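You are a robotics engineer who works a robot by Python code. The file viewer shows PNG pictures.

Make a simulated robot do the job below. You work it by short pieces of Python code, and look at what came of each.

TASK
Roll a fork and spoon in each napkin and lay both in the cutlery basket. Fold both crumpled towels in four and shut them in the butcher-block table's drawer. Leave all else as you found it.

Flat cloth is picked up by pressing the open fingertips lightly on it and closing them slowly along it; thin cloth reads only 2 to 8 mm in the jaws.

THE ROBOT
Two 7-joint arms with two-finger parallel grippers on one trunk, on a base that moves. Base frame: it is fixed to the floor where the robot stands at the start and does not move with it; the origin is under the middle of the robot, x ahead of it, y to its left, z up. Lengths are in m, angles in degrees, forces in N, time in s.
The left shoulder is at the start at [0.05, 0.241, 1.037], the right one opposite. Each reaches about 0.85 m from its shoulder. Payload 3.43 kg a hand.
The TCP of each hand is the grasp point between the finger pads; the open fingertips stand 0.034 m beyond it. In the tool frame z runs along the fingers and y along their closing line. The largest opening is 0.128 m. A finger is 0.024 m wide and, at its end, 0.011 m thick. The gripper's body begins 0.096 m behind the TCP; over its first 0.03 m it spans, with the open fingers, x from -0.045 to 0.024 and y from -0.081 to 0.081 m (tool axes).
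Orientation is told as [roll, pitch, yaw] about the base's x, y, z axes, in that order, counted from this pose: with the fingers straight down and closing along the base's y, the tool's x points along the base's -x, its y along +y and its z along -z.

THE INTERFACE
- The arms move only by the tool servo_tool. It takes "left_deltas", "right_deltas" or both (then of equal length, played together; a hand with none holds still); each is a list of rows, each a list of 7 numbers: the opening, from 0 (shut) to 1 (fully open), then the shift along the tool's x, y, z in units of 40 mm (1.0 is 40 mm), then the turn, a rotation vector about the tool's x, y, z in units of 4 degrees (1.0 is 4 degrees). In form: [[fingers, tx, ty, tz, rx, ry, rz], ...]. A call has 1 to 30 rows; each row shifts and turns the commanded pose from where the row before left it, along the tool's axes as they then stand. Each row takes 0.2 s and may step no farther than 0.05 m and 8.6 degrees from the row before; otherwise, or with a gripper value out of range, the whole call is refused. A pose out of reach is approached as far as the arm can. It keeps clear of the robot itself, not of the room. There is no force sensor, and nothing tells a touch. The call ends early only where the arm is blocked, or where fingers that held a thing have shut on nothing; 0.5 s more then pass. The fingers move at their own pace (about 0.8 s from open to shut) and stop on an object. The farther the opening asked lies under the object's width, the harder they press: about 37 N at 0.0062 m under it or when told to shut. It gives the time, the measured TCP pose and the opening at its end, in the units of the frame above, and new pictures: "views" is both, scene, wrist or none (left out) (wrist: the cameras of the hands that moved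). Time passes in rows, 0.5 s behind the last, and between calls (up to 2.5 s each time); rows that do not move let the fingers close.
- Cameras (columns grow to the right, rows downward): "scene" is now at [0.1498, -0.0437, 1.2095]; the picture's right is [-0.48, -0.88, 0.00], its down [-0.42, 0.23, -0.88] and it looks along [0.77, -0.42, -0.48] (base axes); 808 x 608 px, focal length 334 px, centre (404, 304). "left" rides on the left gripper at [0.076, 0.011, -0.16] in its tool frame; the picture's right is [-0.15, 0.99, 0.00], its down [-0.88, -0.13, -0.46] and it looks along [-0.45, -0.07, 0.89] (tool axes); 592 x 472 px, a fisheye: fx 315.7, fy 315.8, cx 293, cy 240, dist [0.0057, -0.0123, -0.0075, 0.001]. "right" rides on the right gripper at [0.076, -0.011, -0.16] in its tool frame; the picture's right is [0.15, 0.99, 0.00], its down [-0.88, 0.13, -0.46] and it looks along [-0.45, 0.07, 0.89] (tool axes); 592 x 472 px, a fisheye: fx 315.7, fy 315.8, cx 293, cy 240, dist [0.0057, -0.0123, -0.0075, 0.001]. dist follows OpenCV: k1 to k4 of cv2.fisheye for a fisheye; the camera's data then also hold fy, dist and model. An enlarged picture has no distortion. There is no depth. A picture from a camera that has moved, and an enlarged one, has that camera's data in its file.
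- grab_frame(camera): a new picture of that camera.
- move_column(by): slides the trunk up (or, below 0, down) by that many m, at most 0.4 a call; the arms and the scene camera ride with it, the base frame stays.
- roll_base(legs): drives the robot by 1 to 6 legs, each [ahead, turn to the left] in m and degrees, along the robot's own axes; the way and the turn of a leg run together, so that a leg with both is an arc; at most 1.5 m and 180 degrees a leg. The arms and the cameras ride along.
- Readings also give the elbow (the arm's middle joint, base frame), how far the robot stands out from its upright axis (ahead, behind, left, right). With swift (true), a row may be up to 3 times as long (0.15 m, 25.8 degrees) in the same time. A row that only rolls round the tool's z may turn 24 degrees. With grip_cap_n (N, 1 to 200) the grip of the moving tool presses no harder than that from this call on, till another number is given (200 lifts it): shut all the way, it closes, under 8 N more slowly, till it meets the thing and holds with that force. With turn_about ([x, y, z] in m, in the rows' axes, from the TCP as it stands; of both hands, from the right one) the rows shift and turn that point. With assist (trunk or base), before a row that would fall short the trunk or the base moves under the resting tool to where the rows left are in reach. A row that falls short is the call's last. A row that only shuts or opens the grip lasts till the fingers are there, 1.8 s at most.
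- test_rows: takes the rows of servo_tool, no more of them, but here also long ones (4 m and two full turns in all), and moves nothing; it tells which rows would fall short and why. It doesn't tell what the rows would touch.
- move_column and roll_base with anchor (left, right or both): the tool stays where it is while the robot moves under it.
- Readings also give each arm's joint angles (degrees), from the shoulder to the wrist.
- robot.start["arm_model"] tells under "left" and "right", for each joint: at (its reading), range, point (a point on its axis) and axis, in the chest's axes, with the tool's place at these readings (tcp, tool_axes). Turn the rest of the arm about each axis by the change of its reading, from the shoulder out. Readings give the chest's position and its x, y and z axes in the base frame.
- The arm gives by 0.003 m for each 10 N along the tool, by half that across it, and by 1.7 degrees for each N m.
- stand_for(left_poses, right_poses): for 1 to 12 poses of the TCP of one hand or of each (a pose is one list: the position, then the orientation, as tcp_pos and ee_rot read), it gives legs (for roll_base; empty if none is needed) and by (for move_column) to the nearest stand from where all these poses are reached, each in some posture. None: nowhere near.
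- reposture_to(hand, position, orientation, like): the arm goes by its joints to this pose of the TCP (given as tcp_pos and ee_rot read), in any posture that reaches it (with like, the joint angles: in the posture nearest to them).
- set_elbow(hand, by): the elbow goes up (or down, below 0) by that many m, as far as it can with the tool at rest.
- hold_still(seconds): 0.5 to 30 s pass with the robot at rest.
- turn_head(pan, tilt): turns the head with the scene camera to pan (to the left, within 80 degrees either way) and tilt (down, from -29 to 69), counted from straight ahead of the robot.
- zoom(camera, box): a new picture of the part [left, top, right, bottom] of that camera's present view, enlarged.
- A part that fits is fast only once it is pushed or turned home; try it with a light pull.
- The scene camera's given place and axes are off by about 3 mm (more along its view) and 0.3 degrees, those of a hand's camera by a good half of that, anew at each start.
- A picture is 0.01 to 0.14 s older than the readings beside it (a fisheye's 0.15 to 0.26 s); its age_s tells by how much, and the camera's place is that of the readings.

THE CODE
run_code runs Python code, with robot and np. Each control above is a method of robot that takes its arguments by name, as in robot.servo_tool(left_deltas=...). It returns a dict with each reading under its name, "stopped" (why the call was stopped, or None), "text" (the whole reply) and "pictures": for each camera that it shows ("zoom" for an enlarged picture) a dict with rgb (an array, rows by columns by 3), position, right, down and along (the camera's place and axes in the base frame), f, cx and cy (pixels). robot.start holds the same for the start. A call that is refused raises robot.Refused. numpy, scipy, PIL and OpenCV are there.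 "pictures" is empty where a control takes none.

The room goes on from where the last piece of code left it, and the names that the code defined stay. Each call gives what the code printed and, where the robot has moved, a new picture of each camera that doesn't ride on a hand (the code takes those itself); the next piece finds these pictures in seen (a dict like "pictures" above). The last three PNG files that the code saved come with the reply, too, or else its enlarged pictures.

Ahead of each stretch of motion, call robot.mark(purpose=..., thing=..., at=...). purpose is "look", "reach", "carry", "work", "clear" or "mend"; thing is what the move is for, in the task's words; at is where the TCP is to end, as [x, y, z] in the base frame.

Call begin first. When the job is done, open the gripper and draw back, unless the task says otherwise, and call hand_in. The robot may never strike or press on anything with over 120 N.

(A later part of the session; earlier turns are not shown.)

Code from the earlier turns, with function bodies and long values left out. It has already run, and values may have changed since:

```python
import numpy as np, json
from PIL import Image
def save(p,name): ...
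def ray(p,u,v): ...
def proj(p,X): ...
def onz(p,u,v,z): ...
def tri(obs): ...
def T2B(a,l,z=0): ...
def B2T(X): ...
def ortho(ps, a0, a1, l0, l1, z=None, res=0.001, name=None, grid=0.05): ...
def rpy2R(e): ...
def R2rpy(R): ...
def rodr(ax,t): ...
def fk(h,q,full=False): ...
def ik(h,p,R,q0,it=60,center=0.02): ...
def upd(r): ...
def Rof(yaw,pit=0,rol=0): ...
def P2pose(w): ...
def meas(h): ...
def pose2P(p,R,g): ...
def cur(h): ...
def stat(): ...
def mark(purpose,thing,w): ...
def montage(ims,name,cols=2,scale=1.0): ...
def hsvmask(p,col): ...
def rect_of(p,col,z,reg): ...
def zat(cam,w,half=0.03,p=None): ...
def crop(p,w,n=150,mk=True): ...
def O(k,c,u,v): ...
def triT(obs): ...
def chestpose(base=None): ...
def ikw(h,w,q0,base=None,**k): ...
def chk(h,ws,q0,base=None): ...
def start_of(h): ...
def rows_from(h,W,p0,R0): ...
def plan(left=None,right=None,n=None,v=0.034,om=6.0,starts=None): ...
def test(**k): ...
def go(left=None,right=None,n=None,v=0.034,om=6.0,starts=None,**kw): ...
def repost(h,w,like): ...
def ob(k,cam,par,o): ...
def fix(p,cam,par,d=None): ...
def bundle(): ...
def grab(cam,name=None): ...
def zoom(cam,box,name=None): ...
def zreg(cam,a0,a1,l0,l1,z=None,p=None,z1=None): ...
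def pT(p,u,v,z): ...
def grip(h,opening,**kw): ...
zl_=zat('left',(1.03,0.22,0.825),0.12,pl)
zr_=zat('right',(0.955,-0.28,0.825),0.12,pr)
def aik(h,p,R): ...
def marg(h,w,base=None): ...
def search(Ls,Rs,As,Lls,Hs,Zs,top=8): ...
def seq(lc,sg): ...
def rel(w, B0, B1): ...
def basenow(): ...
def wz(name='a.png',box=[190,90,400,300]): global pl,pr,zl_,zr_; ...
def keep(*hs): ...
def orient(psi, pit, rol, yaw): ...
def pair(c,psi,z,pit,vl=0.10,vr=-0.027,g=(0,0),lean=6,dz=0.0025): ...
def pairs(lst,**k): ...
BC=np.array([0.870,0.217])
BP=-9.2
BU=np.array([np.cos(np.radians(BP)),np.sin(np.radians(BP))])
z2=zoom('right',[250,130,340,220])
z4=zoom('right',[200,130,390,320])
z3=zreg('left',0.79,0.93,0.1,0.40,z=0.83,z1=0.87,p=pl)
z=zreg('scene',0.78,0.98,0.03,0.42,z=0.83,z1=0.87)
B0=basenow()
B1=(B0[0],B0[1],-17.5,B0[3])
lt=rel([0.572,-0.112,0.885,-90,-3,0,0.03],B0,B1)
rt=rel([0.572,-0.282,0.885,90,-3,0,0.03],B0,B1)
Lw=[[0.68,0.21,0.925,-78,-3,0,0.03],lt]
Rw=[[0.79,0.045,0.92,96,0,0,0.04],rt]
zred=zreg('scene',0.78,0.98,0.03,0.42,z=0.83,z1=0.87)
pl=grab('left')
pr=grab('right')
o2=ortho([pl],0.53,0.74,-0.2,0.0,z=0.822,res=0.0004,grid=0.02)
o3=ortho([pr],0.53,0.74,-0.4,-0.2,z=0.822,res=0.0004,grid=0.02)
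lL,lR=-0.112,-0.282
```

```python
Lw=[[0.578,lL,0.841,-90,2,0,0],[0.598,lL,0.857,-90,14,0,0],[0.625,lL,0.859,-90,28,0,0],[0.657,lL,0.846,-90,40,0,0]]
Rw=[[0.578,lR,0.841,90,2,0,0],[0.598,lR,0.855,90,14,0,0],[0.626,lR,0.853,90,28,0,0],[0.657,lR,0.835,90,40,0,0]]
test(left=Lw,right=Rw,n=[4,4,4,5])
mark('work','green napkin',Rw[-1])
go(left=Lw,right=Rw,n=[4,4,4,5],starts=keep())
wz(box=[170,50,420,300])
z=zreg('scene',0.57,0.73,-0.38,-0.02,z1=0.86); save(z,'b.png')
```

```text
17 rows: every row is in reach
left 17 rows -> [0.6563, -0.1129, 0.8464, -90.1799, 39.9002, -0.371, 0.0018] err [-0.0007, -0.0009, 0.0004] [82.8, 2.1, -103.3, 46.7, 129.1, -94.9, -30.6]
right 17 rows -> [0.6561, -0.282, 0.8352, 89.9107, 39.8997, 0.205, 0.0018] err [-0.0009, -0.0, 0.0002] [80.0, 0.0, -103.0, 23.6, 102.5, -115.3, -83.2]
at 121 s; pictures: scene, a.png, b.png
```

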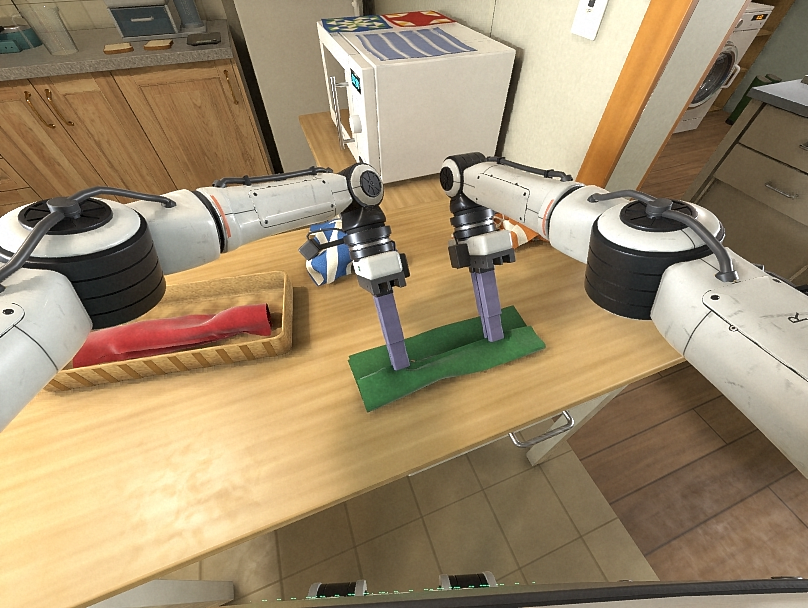

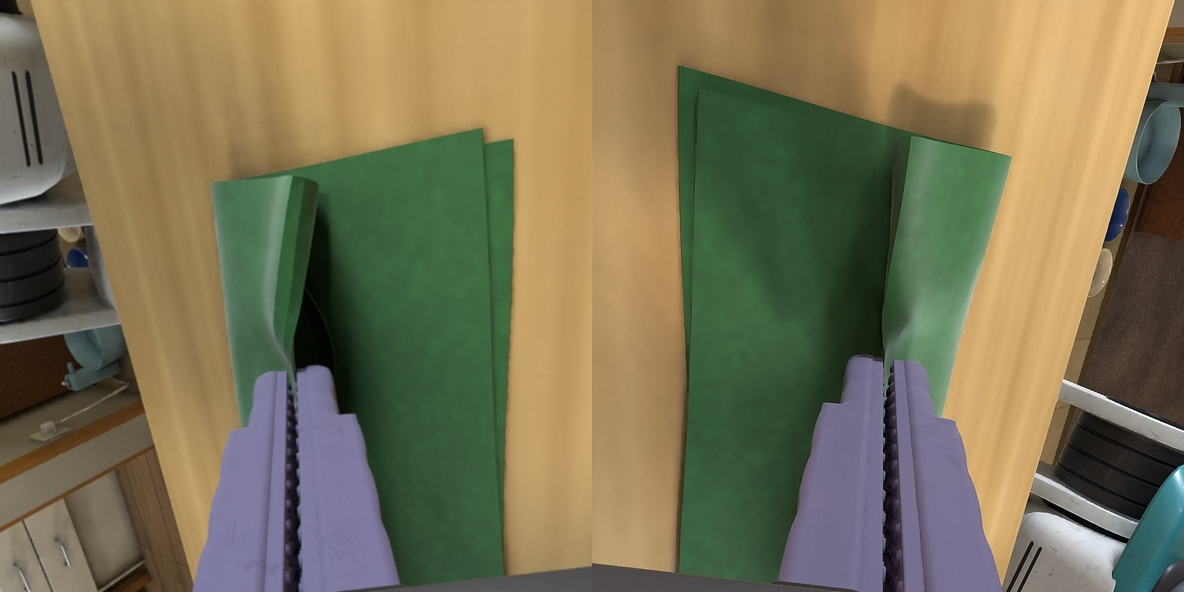

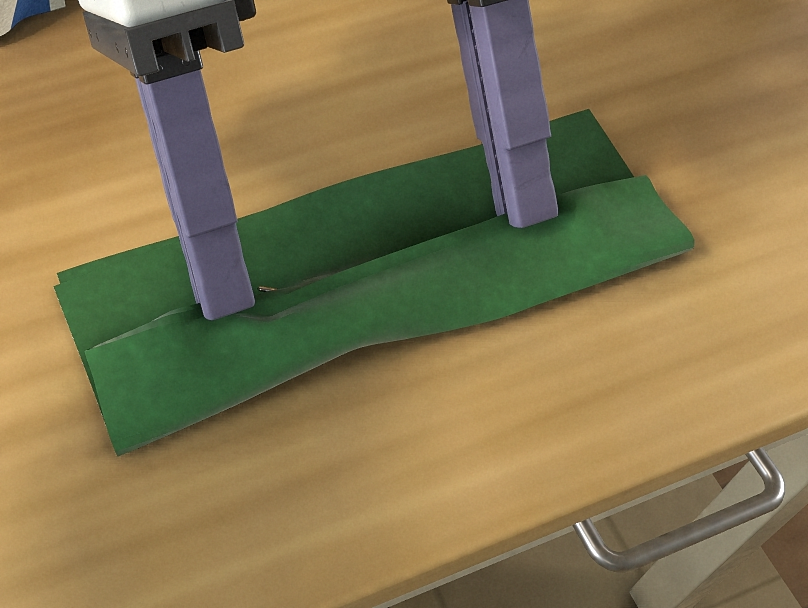

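```python
grip(['left','right'],0.012)
mark('reach','green napkin',[0.712,lR,0.82,90,2,0])
Lw=[[0.678,lL,0.860,-90,28,0,0.02],[0.712,lL,0.846,-90,2,0,0.026]]
Rw=[[0.679,lR,0.853,90,26,0,0.02],[0.712,lR,0.846,90,2,0,0.026]]
go(left=Lw,right=Rw,n=[3,5])
wz(box=[120,50,400,330])
z=zreg('scene',0.58,0.73,-0.38,-0.02,z1=0.86); save(z,'b.png')
o2=ortho([pl,zl_],0.58,0.74,-0.2,-0.01,z=0.824,res=0.0004,grid=0.02); o3=ortho([pr,zr_],0.58,0.74,-0.39,-0.2,z=0.824,res=0.0004,grid=0.02)
Image.fromarray(np.hstack([o2,o3])).save('c.png')
```

```text
grip [0.0119, 0.0119]
left 8 rows -> [0.7114, -0.1129, 0.8461, -90.3957, 2.2993, 0.116, 0.0268] err [-0.0006, -0.0009, 0.0001] [99.0, 8.0, -112.9, 81.4, 105.2, -70.6, -4.1]
right 8 rows -> [0.7115, -0.2815, 0.8455, 90.196, 2.1996, -0.1076, 0.0257] err [-0.0005, 0.0005, -0.0005] [89.8, 29.2, -100.0, 81.8, 92.5, -81.8, -55.5]
at 124 s; pictures: scene, a.png, b.png, c.png
```

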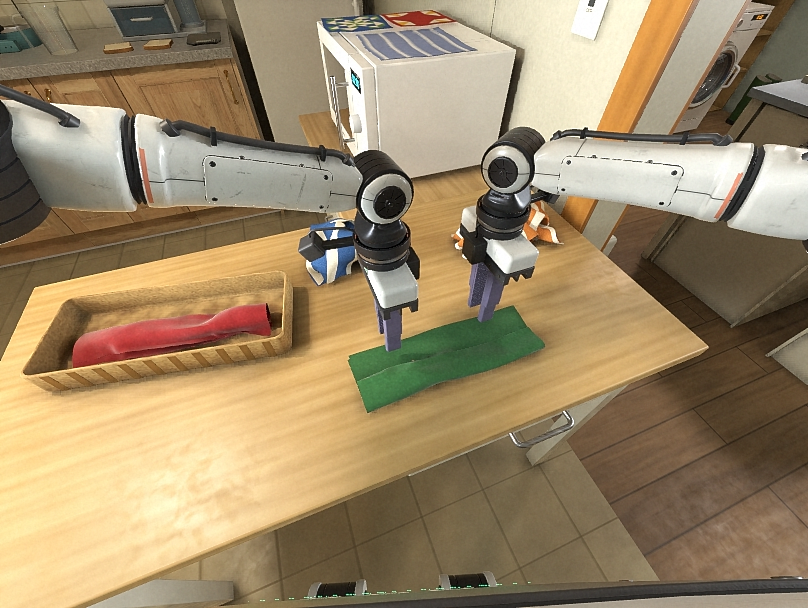

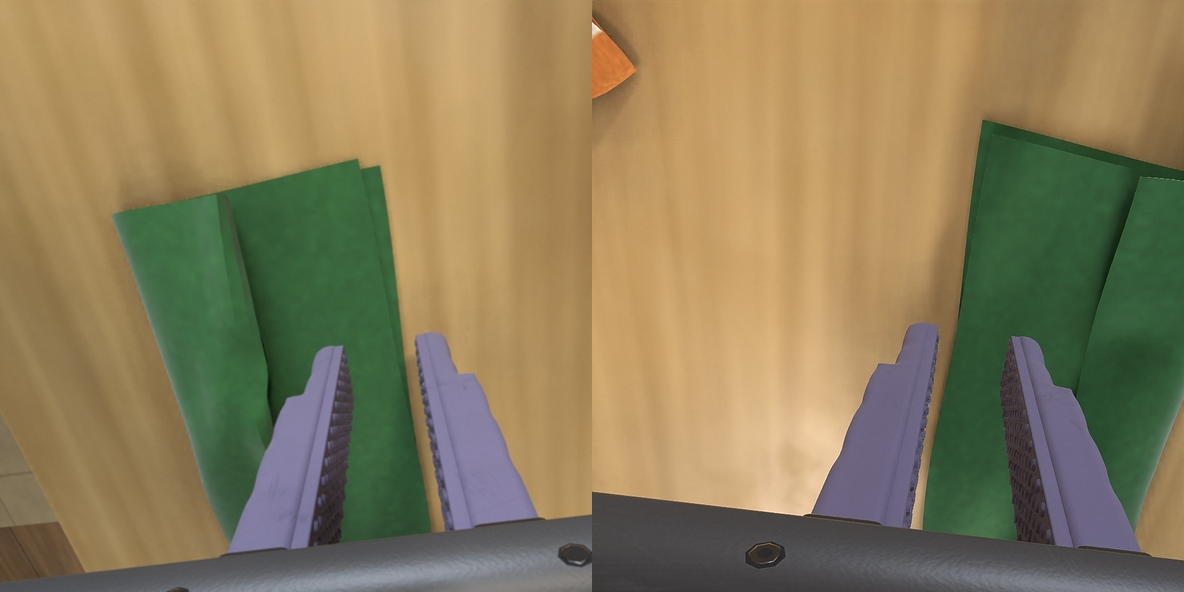

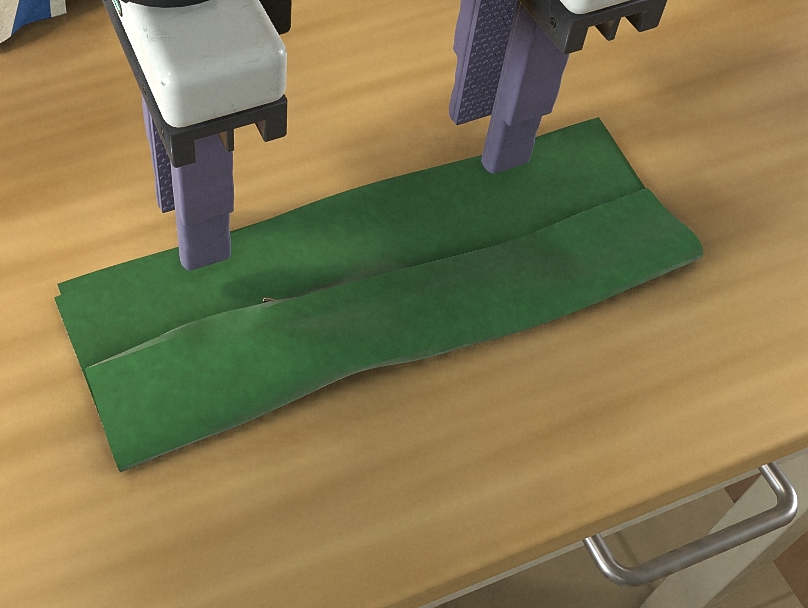

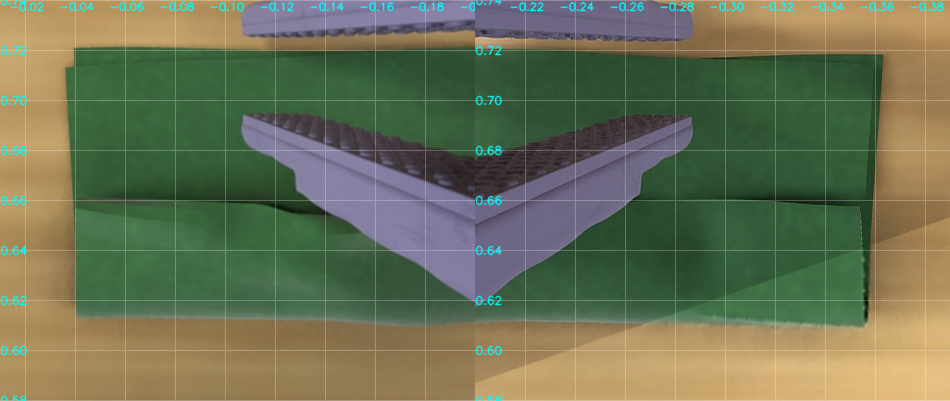

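```python
go(left=[[0.7175,lL,0.8195,-90,2,0,0.024]],right=[[0.715,lR,0.8195,90,2,0,0.024]],n=[4])
mark('work','green napkin',[0.706,lR,0.82,90,2,0])
go(left=[[0.7065,lL,0.8190,-90,2,0,0.0]],right=[[0.704,lR,0.8190,90,2,0,0.0]],n=[6],starts=keep())
grip(['left','right'],0)
wz(box=[200,70,390,260])
z=zreg('scene',0.58,0.73,-0.38,-0.02,z1=0.86); save(z,'b.png')
```

```text
left 4 rows -> [0.7177, -0.1117, 0.8212, -89.7912, 1.7011, 0.2939, 0.0239] err [0.0002, 0.0003, 0.0017] [96.2, 7.3, -114.1, 79.3, 102.9, -69.0, -4.2]
right 4 rows -> [0.7147, -0.2816, 0.8212, 90.1958, 2.2996, -0.1079, 0.0257] err [-0.0003, 0.0004, 0.0017] [87.1, 28.0, -100.5, 79.3, 90.9, -79.8, -56.5]
left 6 rows -> [0.7082, -0.1124, 0.8231, -89.7001, 1.6, -0.0084, 0.0018] err [0.0017, -0.0004, 0.0041] [96.6, 7.6, -113.9, 81.7, 102.2, -68.5, -2.0]
right 6 rows -> [0.7044, -0.2821, 0.8219, 90.3051, 1.501, 0.1921, 0.0016] err [0.0004, -0.0001, 0.0029] [87.2, 30.5, -100.4, 83.5, 90.0, -79.1, -54.7]
grip [0.0018, 0.0016]
at 131 s; pictures: scene, a.png, b.png
```

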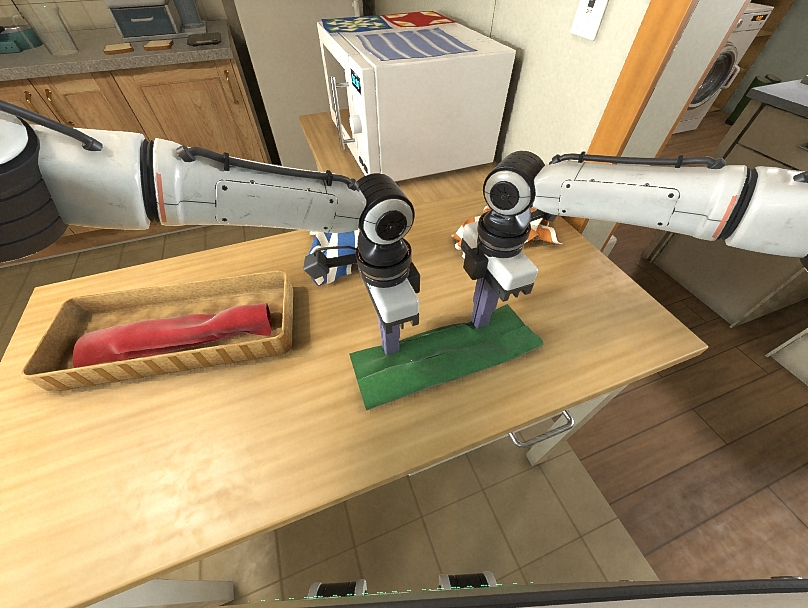

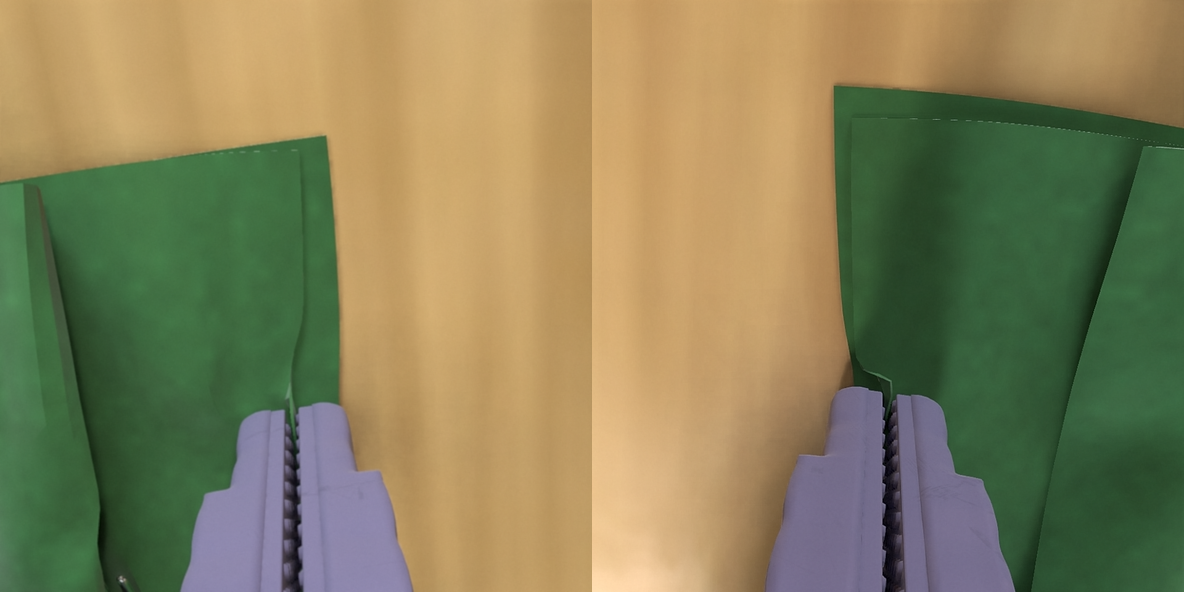

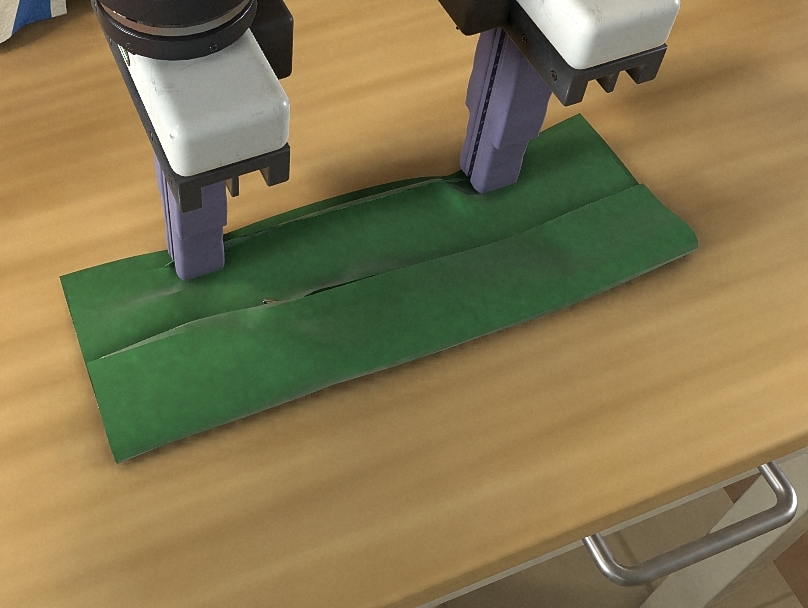

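```python
print(pT(zl_,339,380,0.821),pT(zr_,848-592,350,0.821))
mark('mend','green napkin',[0.706,lR,0.82,90,2,0])
go(left=[[0.711,lL,0.829,-90,3,0,0.02],[0.715,lL,0.829,-90,3,0,0.034],[0.715,lL,0.8195,-90,3,0,0.034]],right=[[0.708,lR,0.829,90,3,0,0.02],[0.711,lR,0.829,90,3,0,0.034],[0.711,lR,0.8195,90,3,0,0.034]],n=[2,2,3],starts=keep())
wz('b.png',box=[200,70,390,260])
```

```text
[ 0.7214 -0.0945  0.821 ] [ 0.7148 -0.3023  0.821 ]
left 7 rows -> [0.7154, -0.1116, 0.8212, -89.7957, 2.6003, 0.0908, 0.0337] err [0.0004, 0.0004, 0.0017] [96.4, 7.4, -114.3, 79.2, 104.2, -68.7, -4.9]
right 7 rows -> [0.711, -0.2819, 0.8215, 90.2046, 2.8003, 0.0901, 0.0337] err [-0.0, 0.0001, 0.002] [86.8, 28.4, -100.0, 79.8, 91.0, -80.5, -56.5]
at 133 s; pictures: scene, b.png
```

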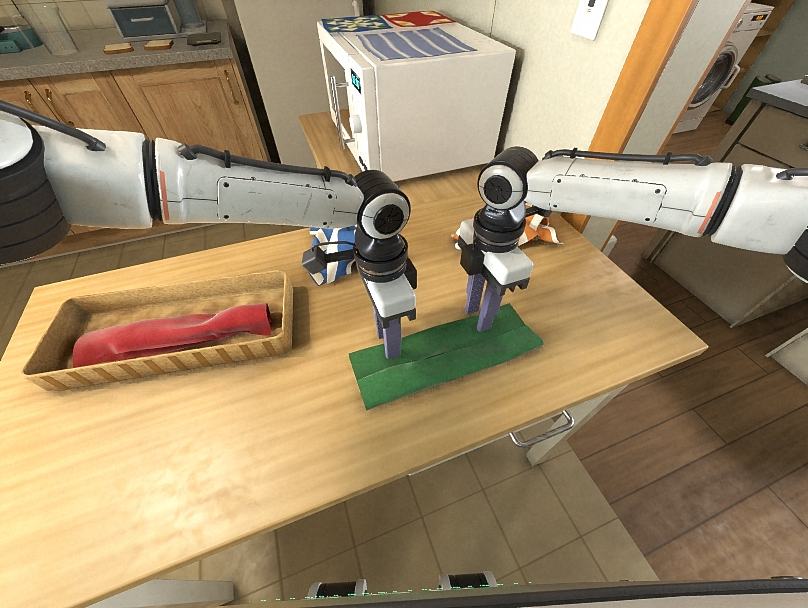

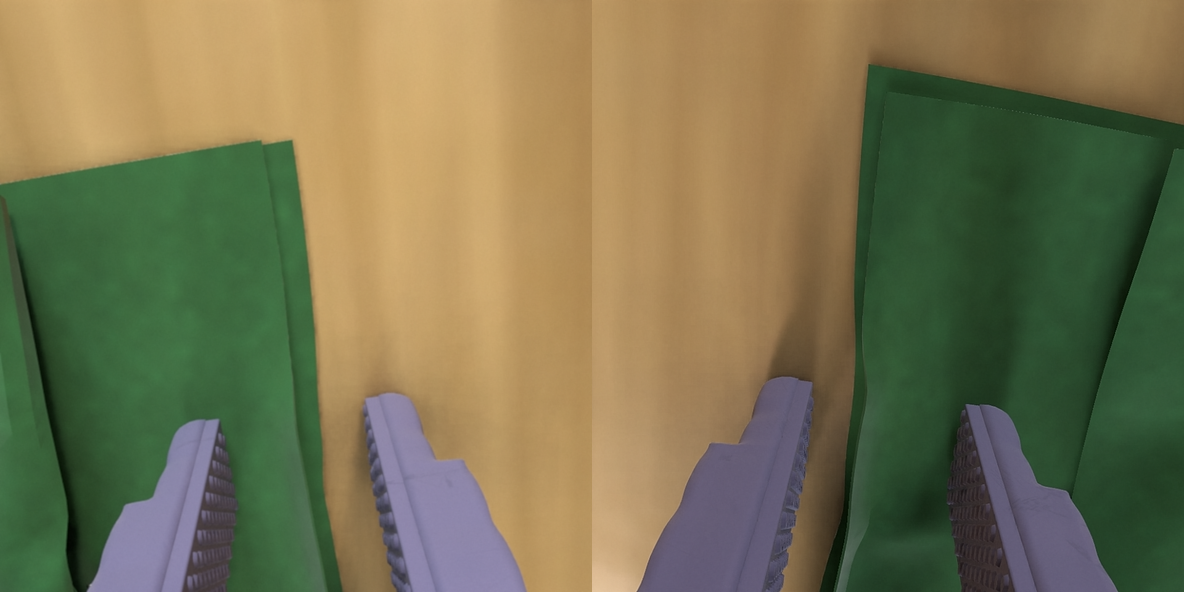

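```python
go(left=[[0.704,lL,0.8186,-90,3,0,0.0]],right=[[0.700,lR,0.8186,90,3,0,0.0]],n=[8],starts=keep())
grip(['left','right'],0)
wz(box=[200,70,390,260])
z=zreg('scene',0.58,0.73,-0.38,-0.02,z1=0.86); save(z,'b.png')
```

```text
left 8 rows -> [0.7047, -0.112, 0.8212, -89.6005, 2.8999, -0.0202, 0.0022] err [0.0007, 0.0, 0.0026] [96.5, 7.5, -114.2, 81.2, 103.8, -68.3, -2.9]
right 8 rows -> [0.7009, -0.281, 0.8215, 90.2046, 2.8003, 0.0901, 0.0022] err [0.0009, 0.001, 0.0029] [87.5, 29.9, -101.1, 82.9, 91.1, -79.7, -54.9]
grip [0.0022, 0.0022]
at 136 s; pictures: scene, a.png, b.png
```

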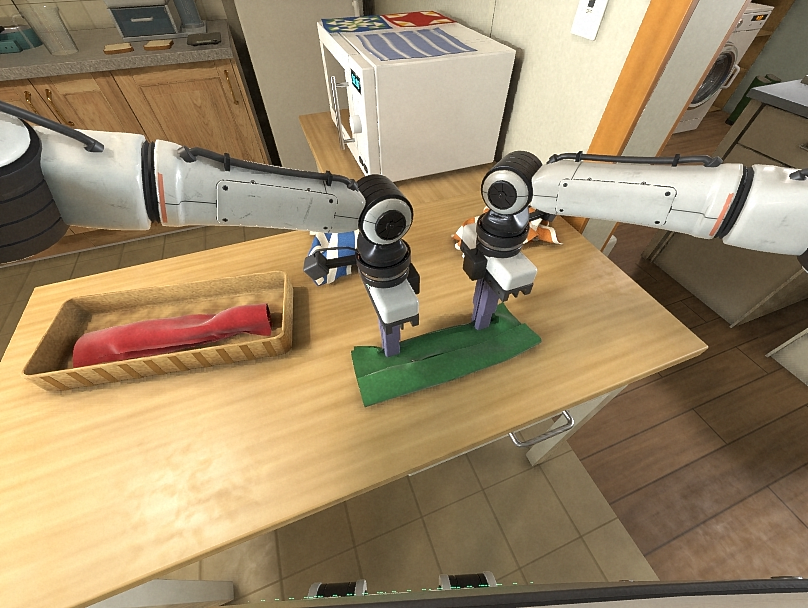

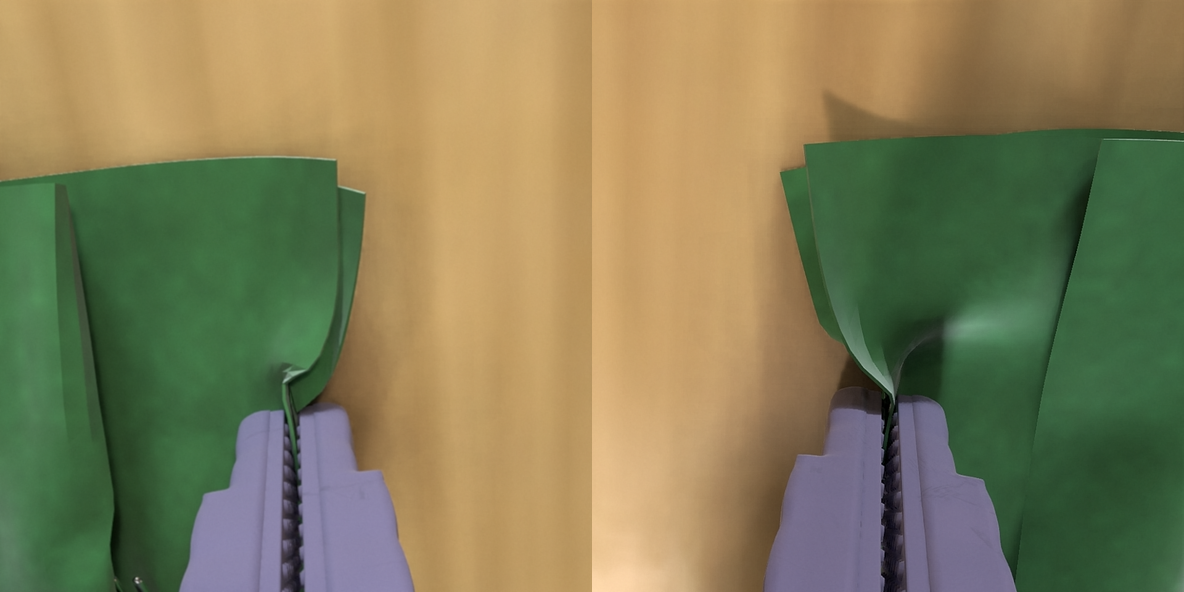

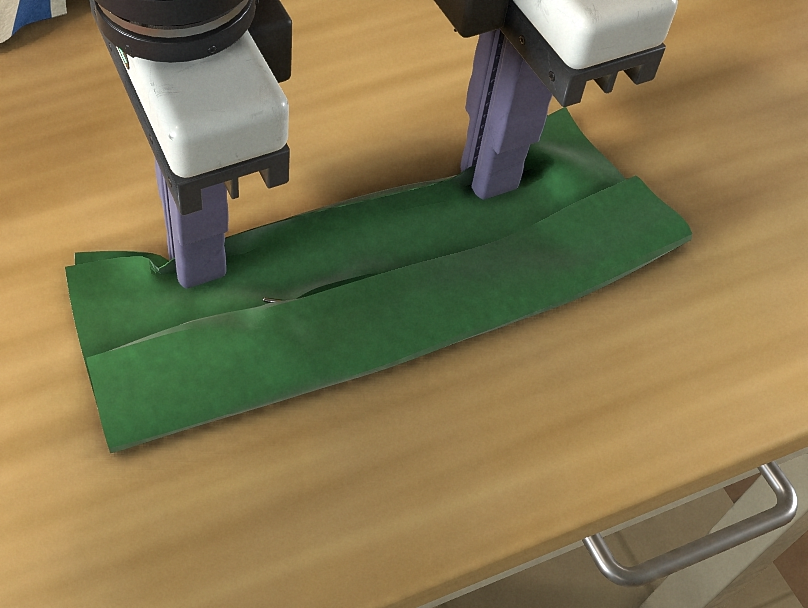

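```python
Lw=[[0.698,lL,0.841,-90,0,0,0],[0.680,lL,0.856,-90,-9,0,0],[0.655,lL,0.859,-90,-20,0,0],[0.626,lL+0.002,0.851,-90,-28,0,0]]
Rw=[[0.695,lR,0.841,90,0,0,0],[0.677,lR,0.855,90,-9,0,0],[0.652,lR,0.854,90,-20,0,0],[0.622,lR-0.002,0.841,90,-30,0,0]]
test(left=Lw,right=Rw,n=[4,4,4,5])
mark('work','green napkin',Rw[-1])
go(left=Lw,right=Rw,n=[4,4,4,5],starts=keep())
wz(box=[200,60,390,250])
```

```text
17 rows: every row is in reach
left 17 rows -> [0.6257, -0.1109, 0.8506, -89.8716, -28.3996, 0.1831, 0.0022] err [-0.0003, -0.0009, -0.0004] [111.3, -10.6, -120.1, 111.5, 78.1, -72.4, 51.3]
right 17 rows -> [0.6213, -0.2827, 0.8408, 89.9232, -29.9995, 0.533, 0.0022] err [-0.0007, 0.0013, -0.0002] [83.8, 61.8, -106.2, 135.0, 44.0, -62.6, -22.1]
at 140 s; pictures: scene, a.png
```

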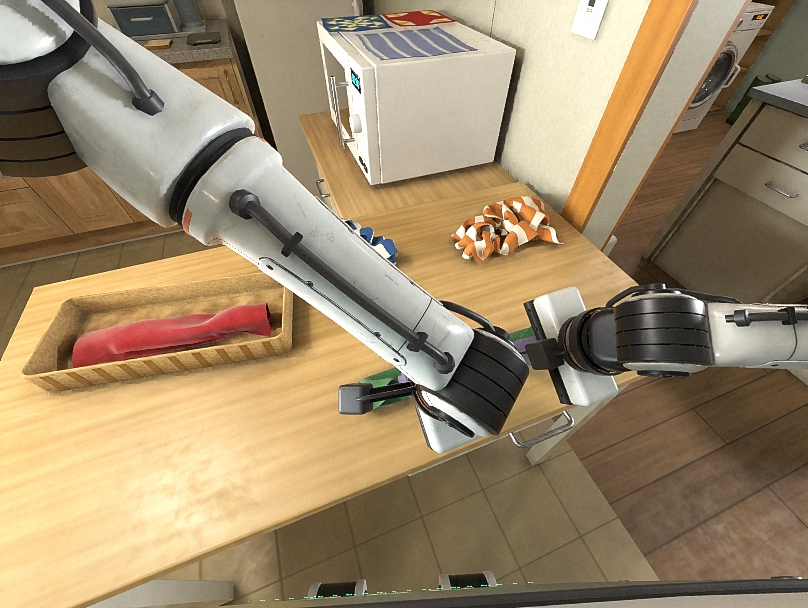

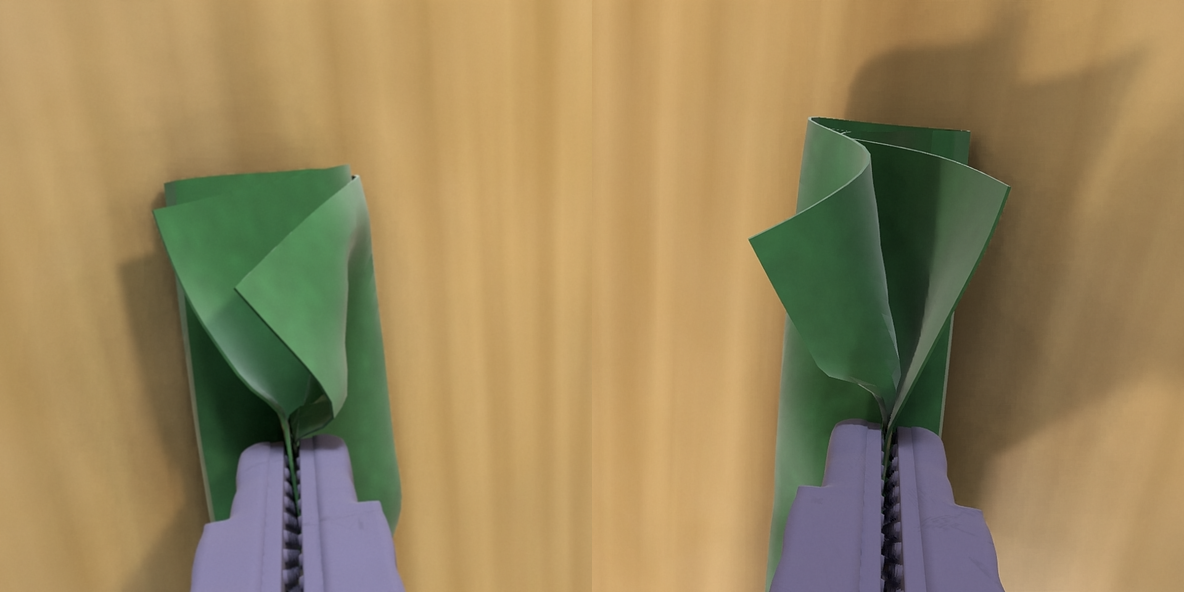

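```python
print('L near',pT(zl_,197,420,0.828),pT(zl_,165,185,0.826),'far',pT(zl_,392,420,0.836),pT(zl_,358,176,0.836))
print('R near',pT(zr_,944-592,400,0.825),pT(zr_,969-592,132,0.825),'far',pT(zr_,780-592,420,0.83),pT(zr_,809-592,120,0.83))
go(left=[[0.618,lL+0.002,0.847,-90,-28,0,0]],right=[[0.612,lR-0.002,0.836,90,-30,0,0]],n=[2],starts=keep())
grip(['left','right'],0.014)
wz(box=[200,60,390,250])
```

```text
L near [ 0.6118 -0.0931  0.828 ] [ 0.6162 -0.0382  0.826 ] far [ 0.6652 -0.1063  0.836 ] [ 0.6621 -0.0434  0.836 ]
R near [ 0.6153 -0.2993  0.825 ] [ 0.6211 -0.3575  0.825 ] far [ 0.6593 -0.2823  0.83  ] [ 0.6592 -0.3546  0.83  ]
left 2 rows -> [0.618, -0.1112, 0.8471, -89.8713, -28.2996, 0.1829, 0.0022] err [0.0, -0.0012, 0.0001] [111.3, -12.0, -120.5, 111.7, 78.1, -72.1, 52.8]
right 2 rows -> [0.6117, -0.2829, 0.8362, 89.9223, -30.0995, 0.5329, 0.0022] err [-0.0003, 0.0011, 0.0002] [82.6, 63.0, -106.9, 136.4, 41.7, -62.5, -21.2]
grip [0.0142, 0.014]
at 146 s; pictures: scene, a.png
```

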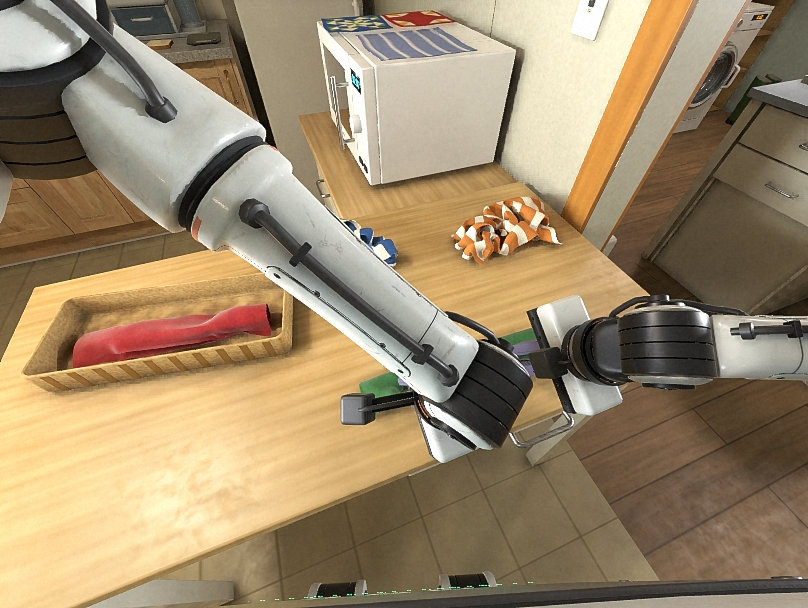

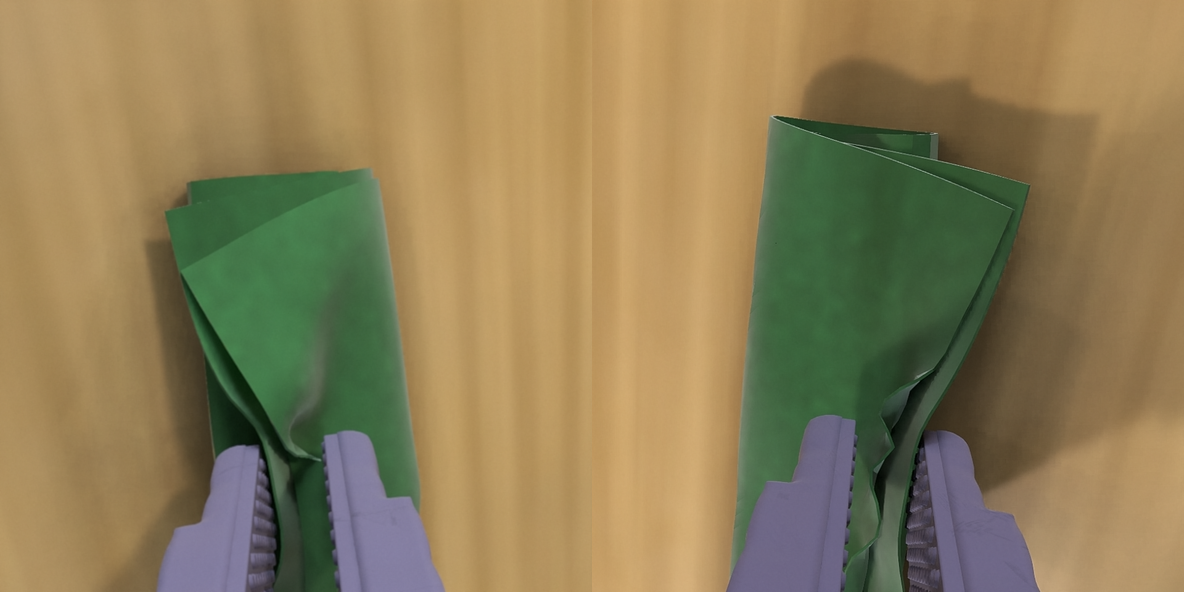

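```python
Lw=[[0.603,lL+0.002,0.839,-90,-22,0,0.014],[0.586,lL+0.002,0.834,-90,-14,0,0.014],[0.592,lL+0.006,0.862,-90,-6,-2,0.03],[0.628,-0.10,0.875,-90,0,-5,0.066]]
Rw=[[0.597,lR-0.002,0.831,90,-22,0,0.014],[0.581,lR-0.002,0.829,90,-14,0,0.014],[0.588,lR,0.86,90,-6,2,0.03],[0.628,-0.27,0.875,90,0,5,0.066]]
test(left=Lw,right=Rw,n=[3,3,3,4])
go(left=Lw,right=Rw,n=[3,3,3,4],starts=keep())
wz(box=[170,60,420,310])
o2=ortho([pl,zl_],0.57,0.69,-0.2,-0.01,z=0.83,res=0.0004,grid=0.02); o3=ortho([pr,zr_],0.57,0.69,-0.39,-0.2,z=0.83,res=0.0004,grid=0.02)
Image.fromarray(np.hstack([o2,o3])).save('c.png')
z=zreg('scene',0.58,0.68,-0.38,-0.02,z1=0.86); save(z,'b.png')
```

```text
13 rows: every row is in reach
left 13 rows -> [0.6282, -0.1004, 0.8751, -89.581, -0.2358, -4.9984, 0.0659] err [0.0002, -0.0004, 0.0001] [106.0, 13.2, -111.5, 106.6, 98.8, -64.2, 17.3]
right 13 rows -> [0.627, -0.2702, 0.8748, 90.1922, -0.0832, 4.9003, 0.0662] err [-0.001, -0.0002, -0.0002] [93.2, 45.2, -99.1, 107.5, 93.6, -79.3, -46.3]
at 149 s; pictures: scene, a.png, c.png, b.png
```

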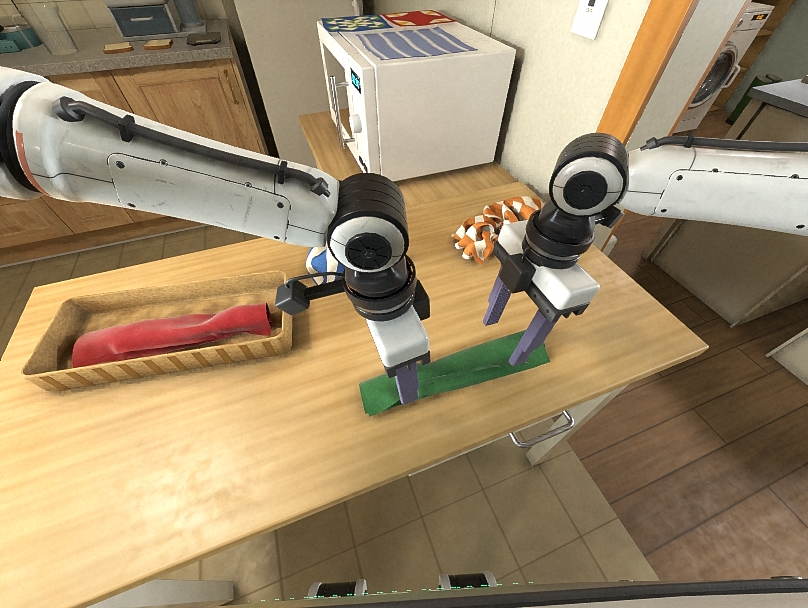

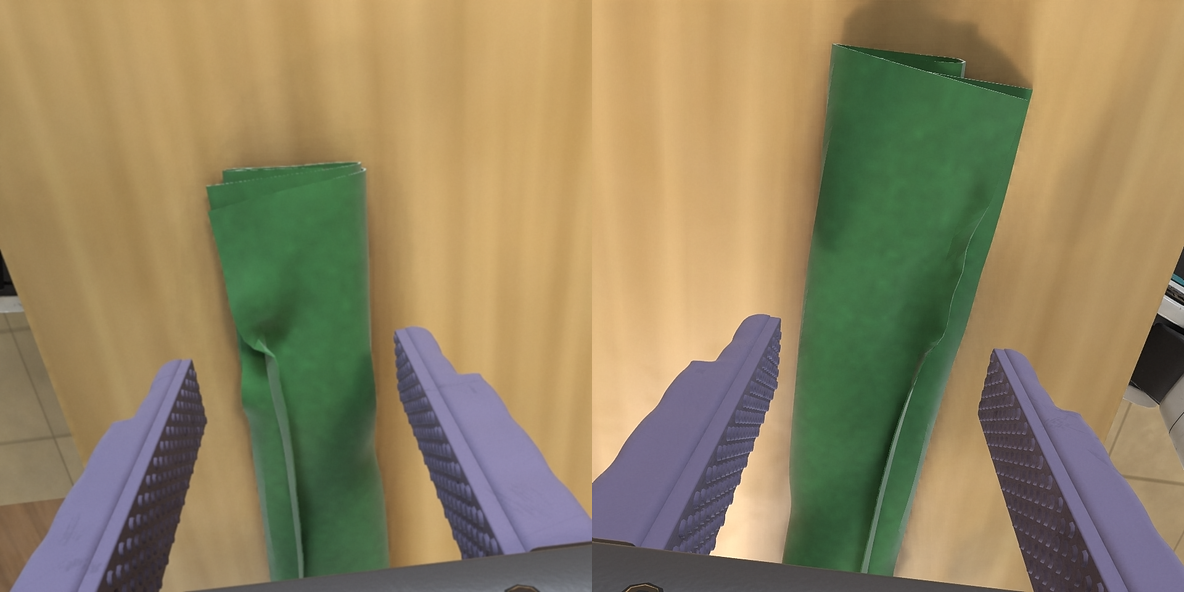

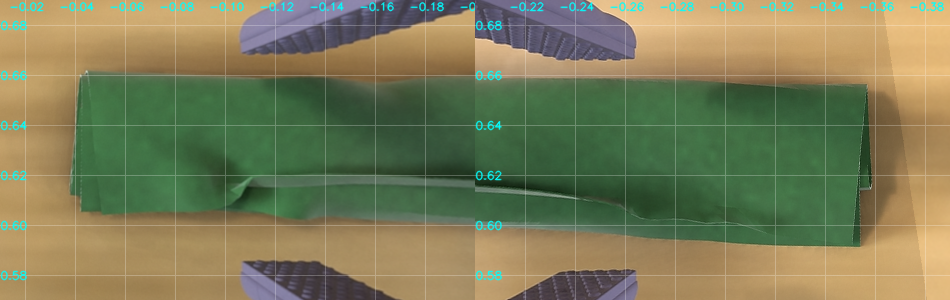

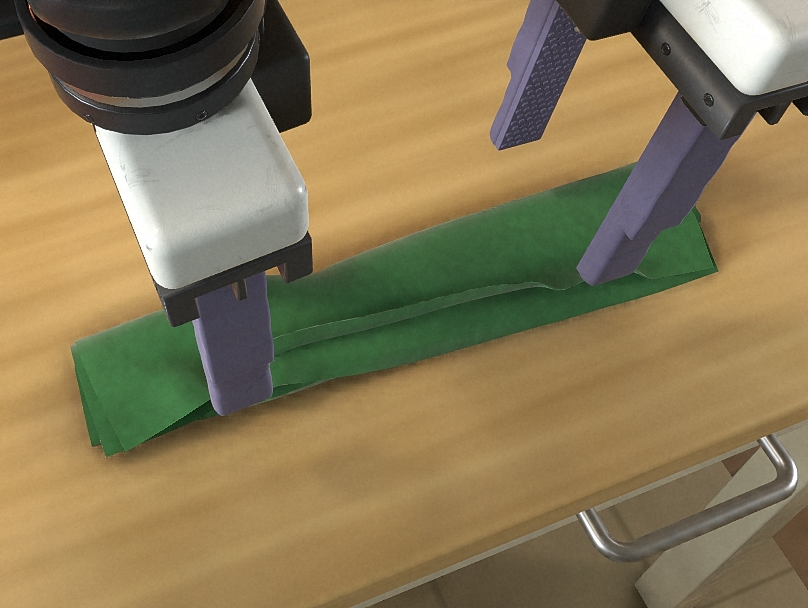

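```python
mark('reach','green napkin roll',[0.636,-0.258,0.824,90,0,5])
Lw=[[0.635,-0.10,0.85,-90,0,-5,0.064],[0.635,-0.10,0.828,-90,0,-5,0.064]]
Rw=[[0.636,-0.260,0.85,90,0,5,0.06],[0.636,-0.257,0.8245,90,0,5,0.06]]
go(left=Lw,right=Rw,n=[2,3])
wz('b.png',box=[170,60,420,310])
grip(['left','right'],0,grip_cap_n=10)
wz('a.png',box=[170,60,420,310])
z=zreg('scene',0.58,0.68,-0.38,-0.02,z1=0.86); save(z,'c.png')
```

```text
left 5 rows -> [0.6346, -0.0998, 0.8274, -90.0168, 0.2007, -4.8, 0.0659] err [-0.0004, 0.0002, -0.0006] [100.4, 12.1, -115.2, 103.7, 93.7, -60.8, 16.5]
right 5 rows -> [0.6369, -0.2568, 0.8244, 89.7167, 0.174, 5.101, 0.0603] err [0.0009, 0.0002, -0.0001] [88.3, 41.1, -102.3, 103.7, 89.3, -73.8, -45.0]
grip [0.016, 0.016]
at 155 s; pictures: scene, b.png, a.png, c.png
```

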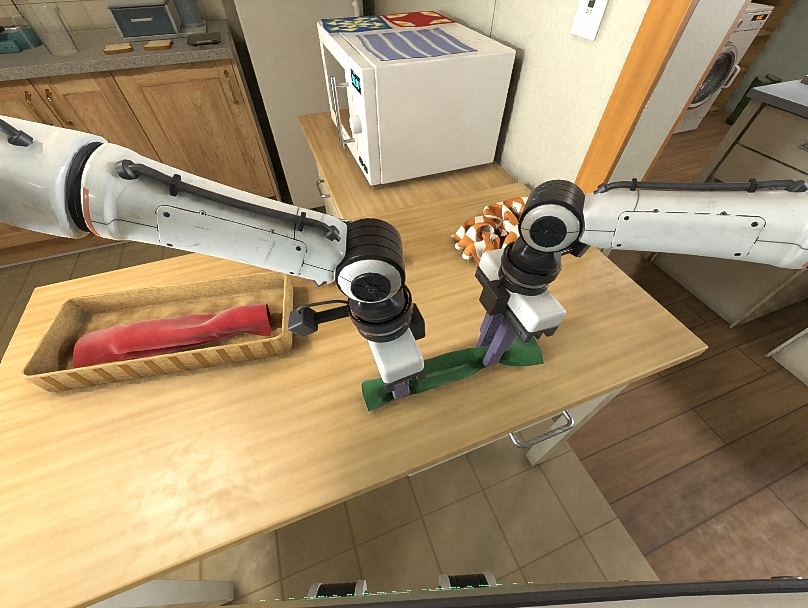

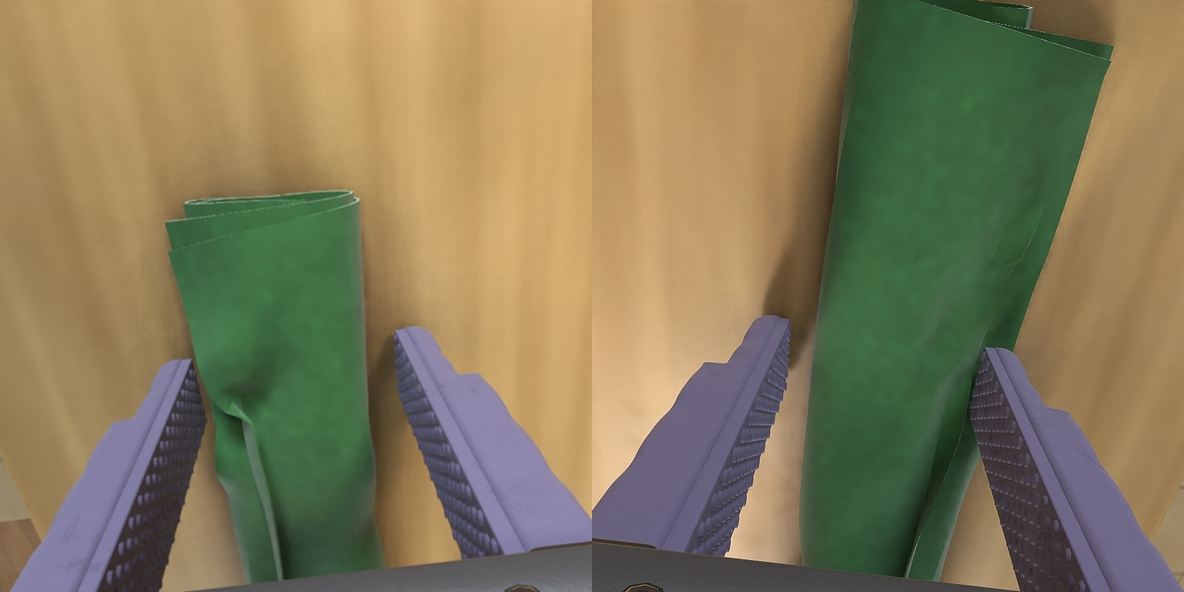

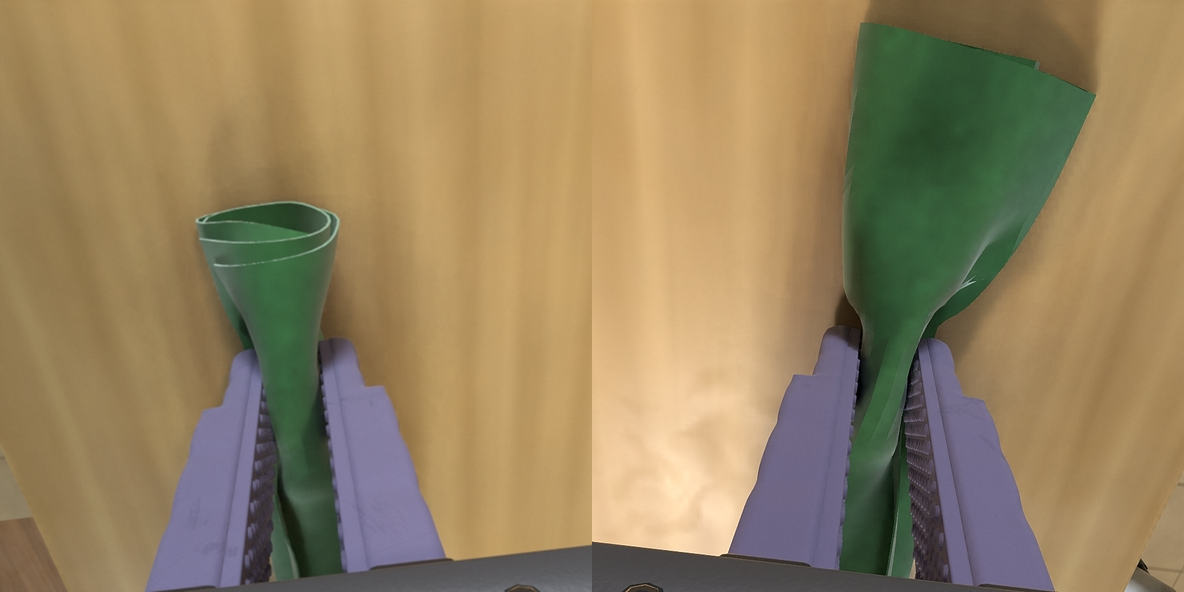

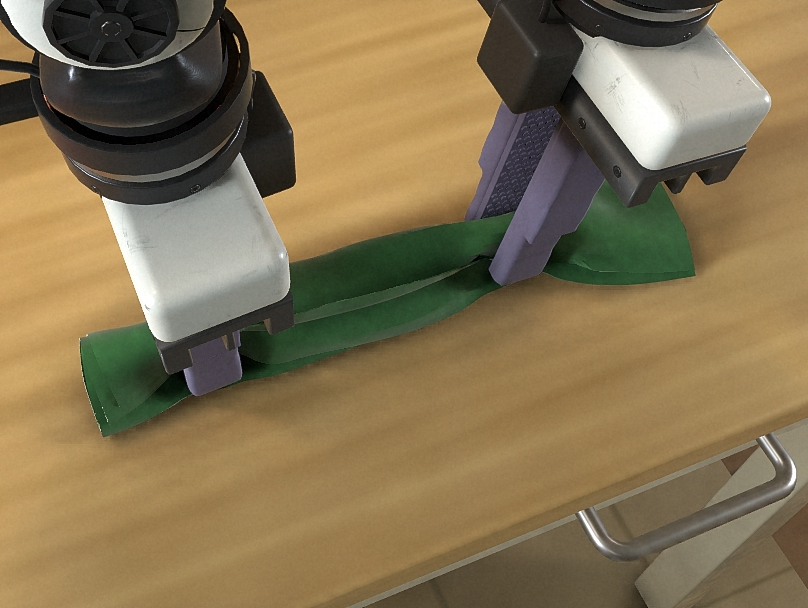

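```python
KG=dict(vl=0.098,vr=-0.059,lean=5,dz=0.003)
mark('carry','green napkin roll',pair(BC+0.045*BU,BP,0.84,-42,**KG)[1])
Lw,Rw=pairs([((0.640,-0.197),0,0.865,-4),((0.70,-0.13),-15,0.925,-20)],**KG)
test(left=Lw,right=Rw)
go(left=Lw,right=Rw,n=[4,6])
z=zreg('scene',0.55,0.8,-0.38,0.05,z1=0.95); save(z,'b.png')
upd(robot.roll_base(legs=[[0,34]])); stat()
wz('a.png',box=[170,10,420,260])
```

```text
6 rows: every row is in reach
STOPPED: stopped in row 6 (right hand): the held thing left the tool; the commanded pose is now the measured one
left 10 rows -> [0.6481, -0.0939, 0.8778, -91.0646, -5.9823, -5.1403, 0.0029] err [-0.0773, -0.0586, -0.0502] [108.7, 13.4, -113.4, 109.1, 94.1, -63.9, 19.2]
right 10 rows -> [0.6444, -0.2514, 0.8745, 89.0953, -6.3518, 4.528, 0.0] err [-0.0403, -0.0644, -0.0505] [94.7, 44.1, -100.7, 111.2, 88.6, -74.3, -39.9]
left [0.6489, 0.1391, 0.8776, -57.3559, -7.9628, -0.9735, 0.0029] [108.6, 13.5, -113.4, 109.2, 93.9, -63.9, 19.2]
right [0.7337, 0.0063, 0.8745, 123.1791, -2.5933, 7.3318, 0.0] [94.6, 44.0, -100.6, 111.1, 88.7, -74.3, -39.9]
base [0.265 0.023] 16.4 chest z 1.1689 t 158.9 out [0.5, 0.28, 0.36, 0.51]
at 159 s; pictures: scene, b.png, a.png
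```

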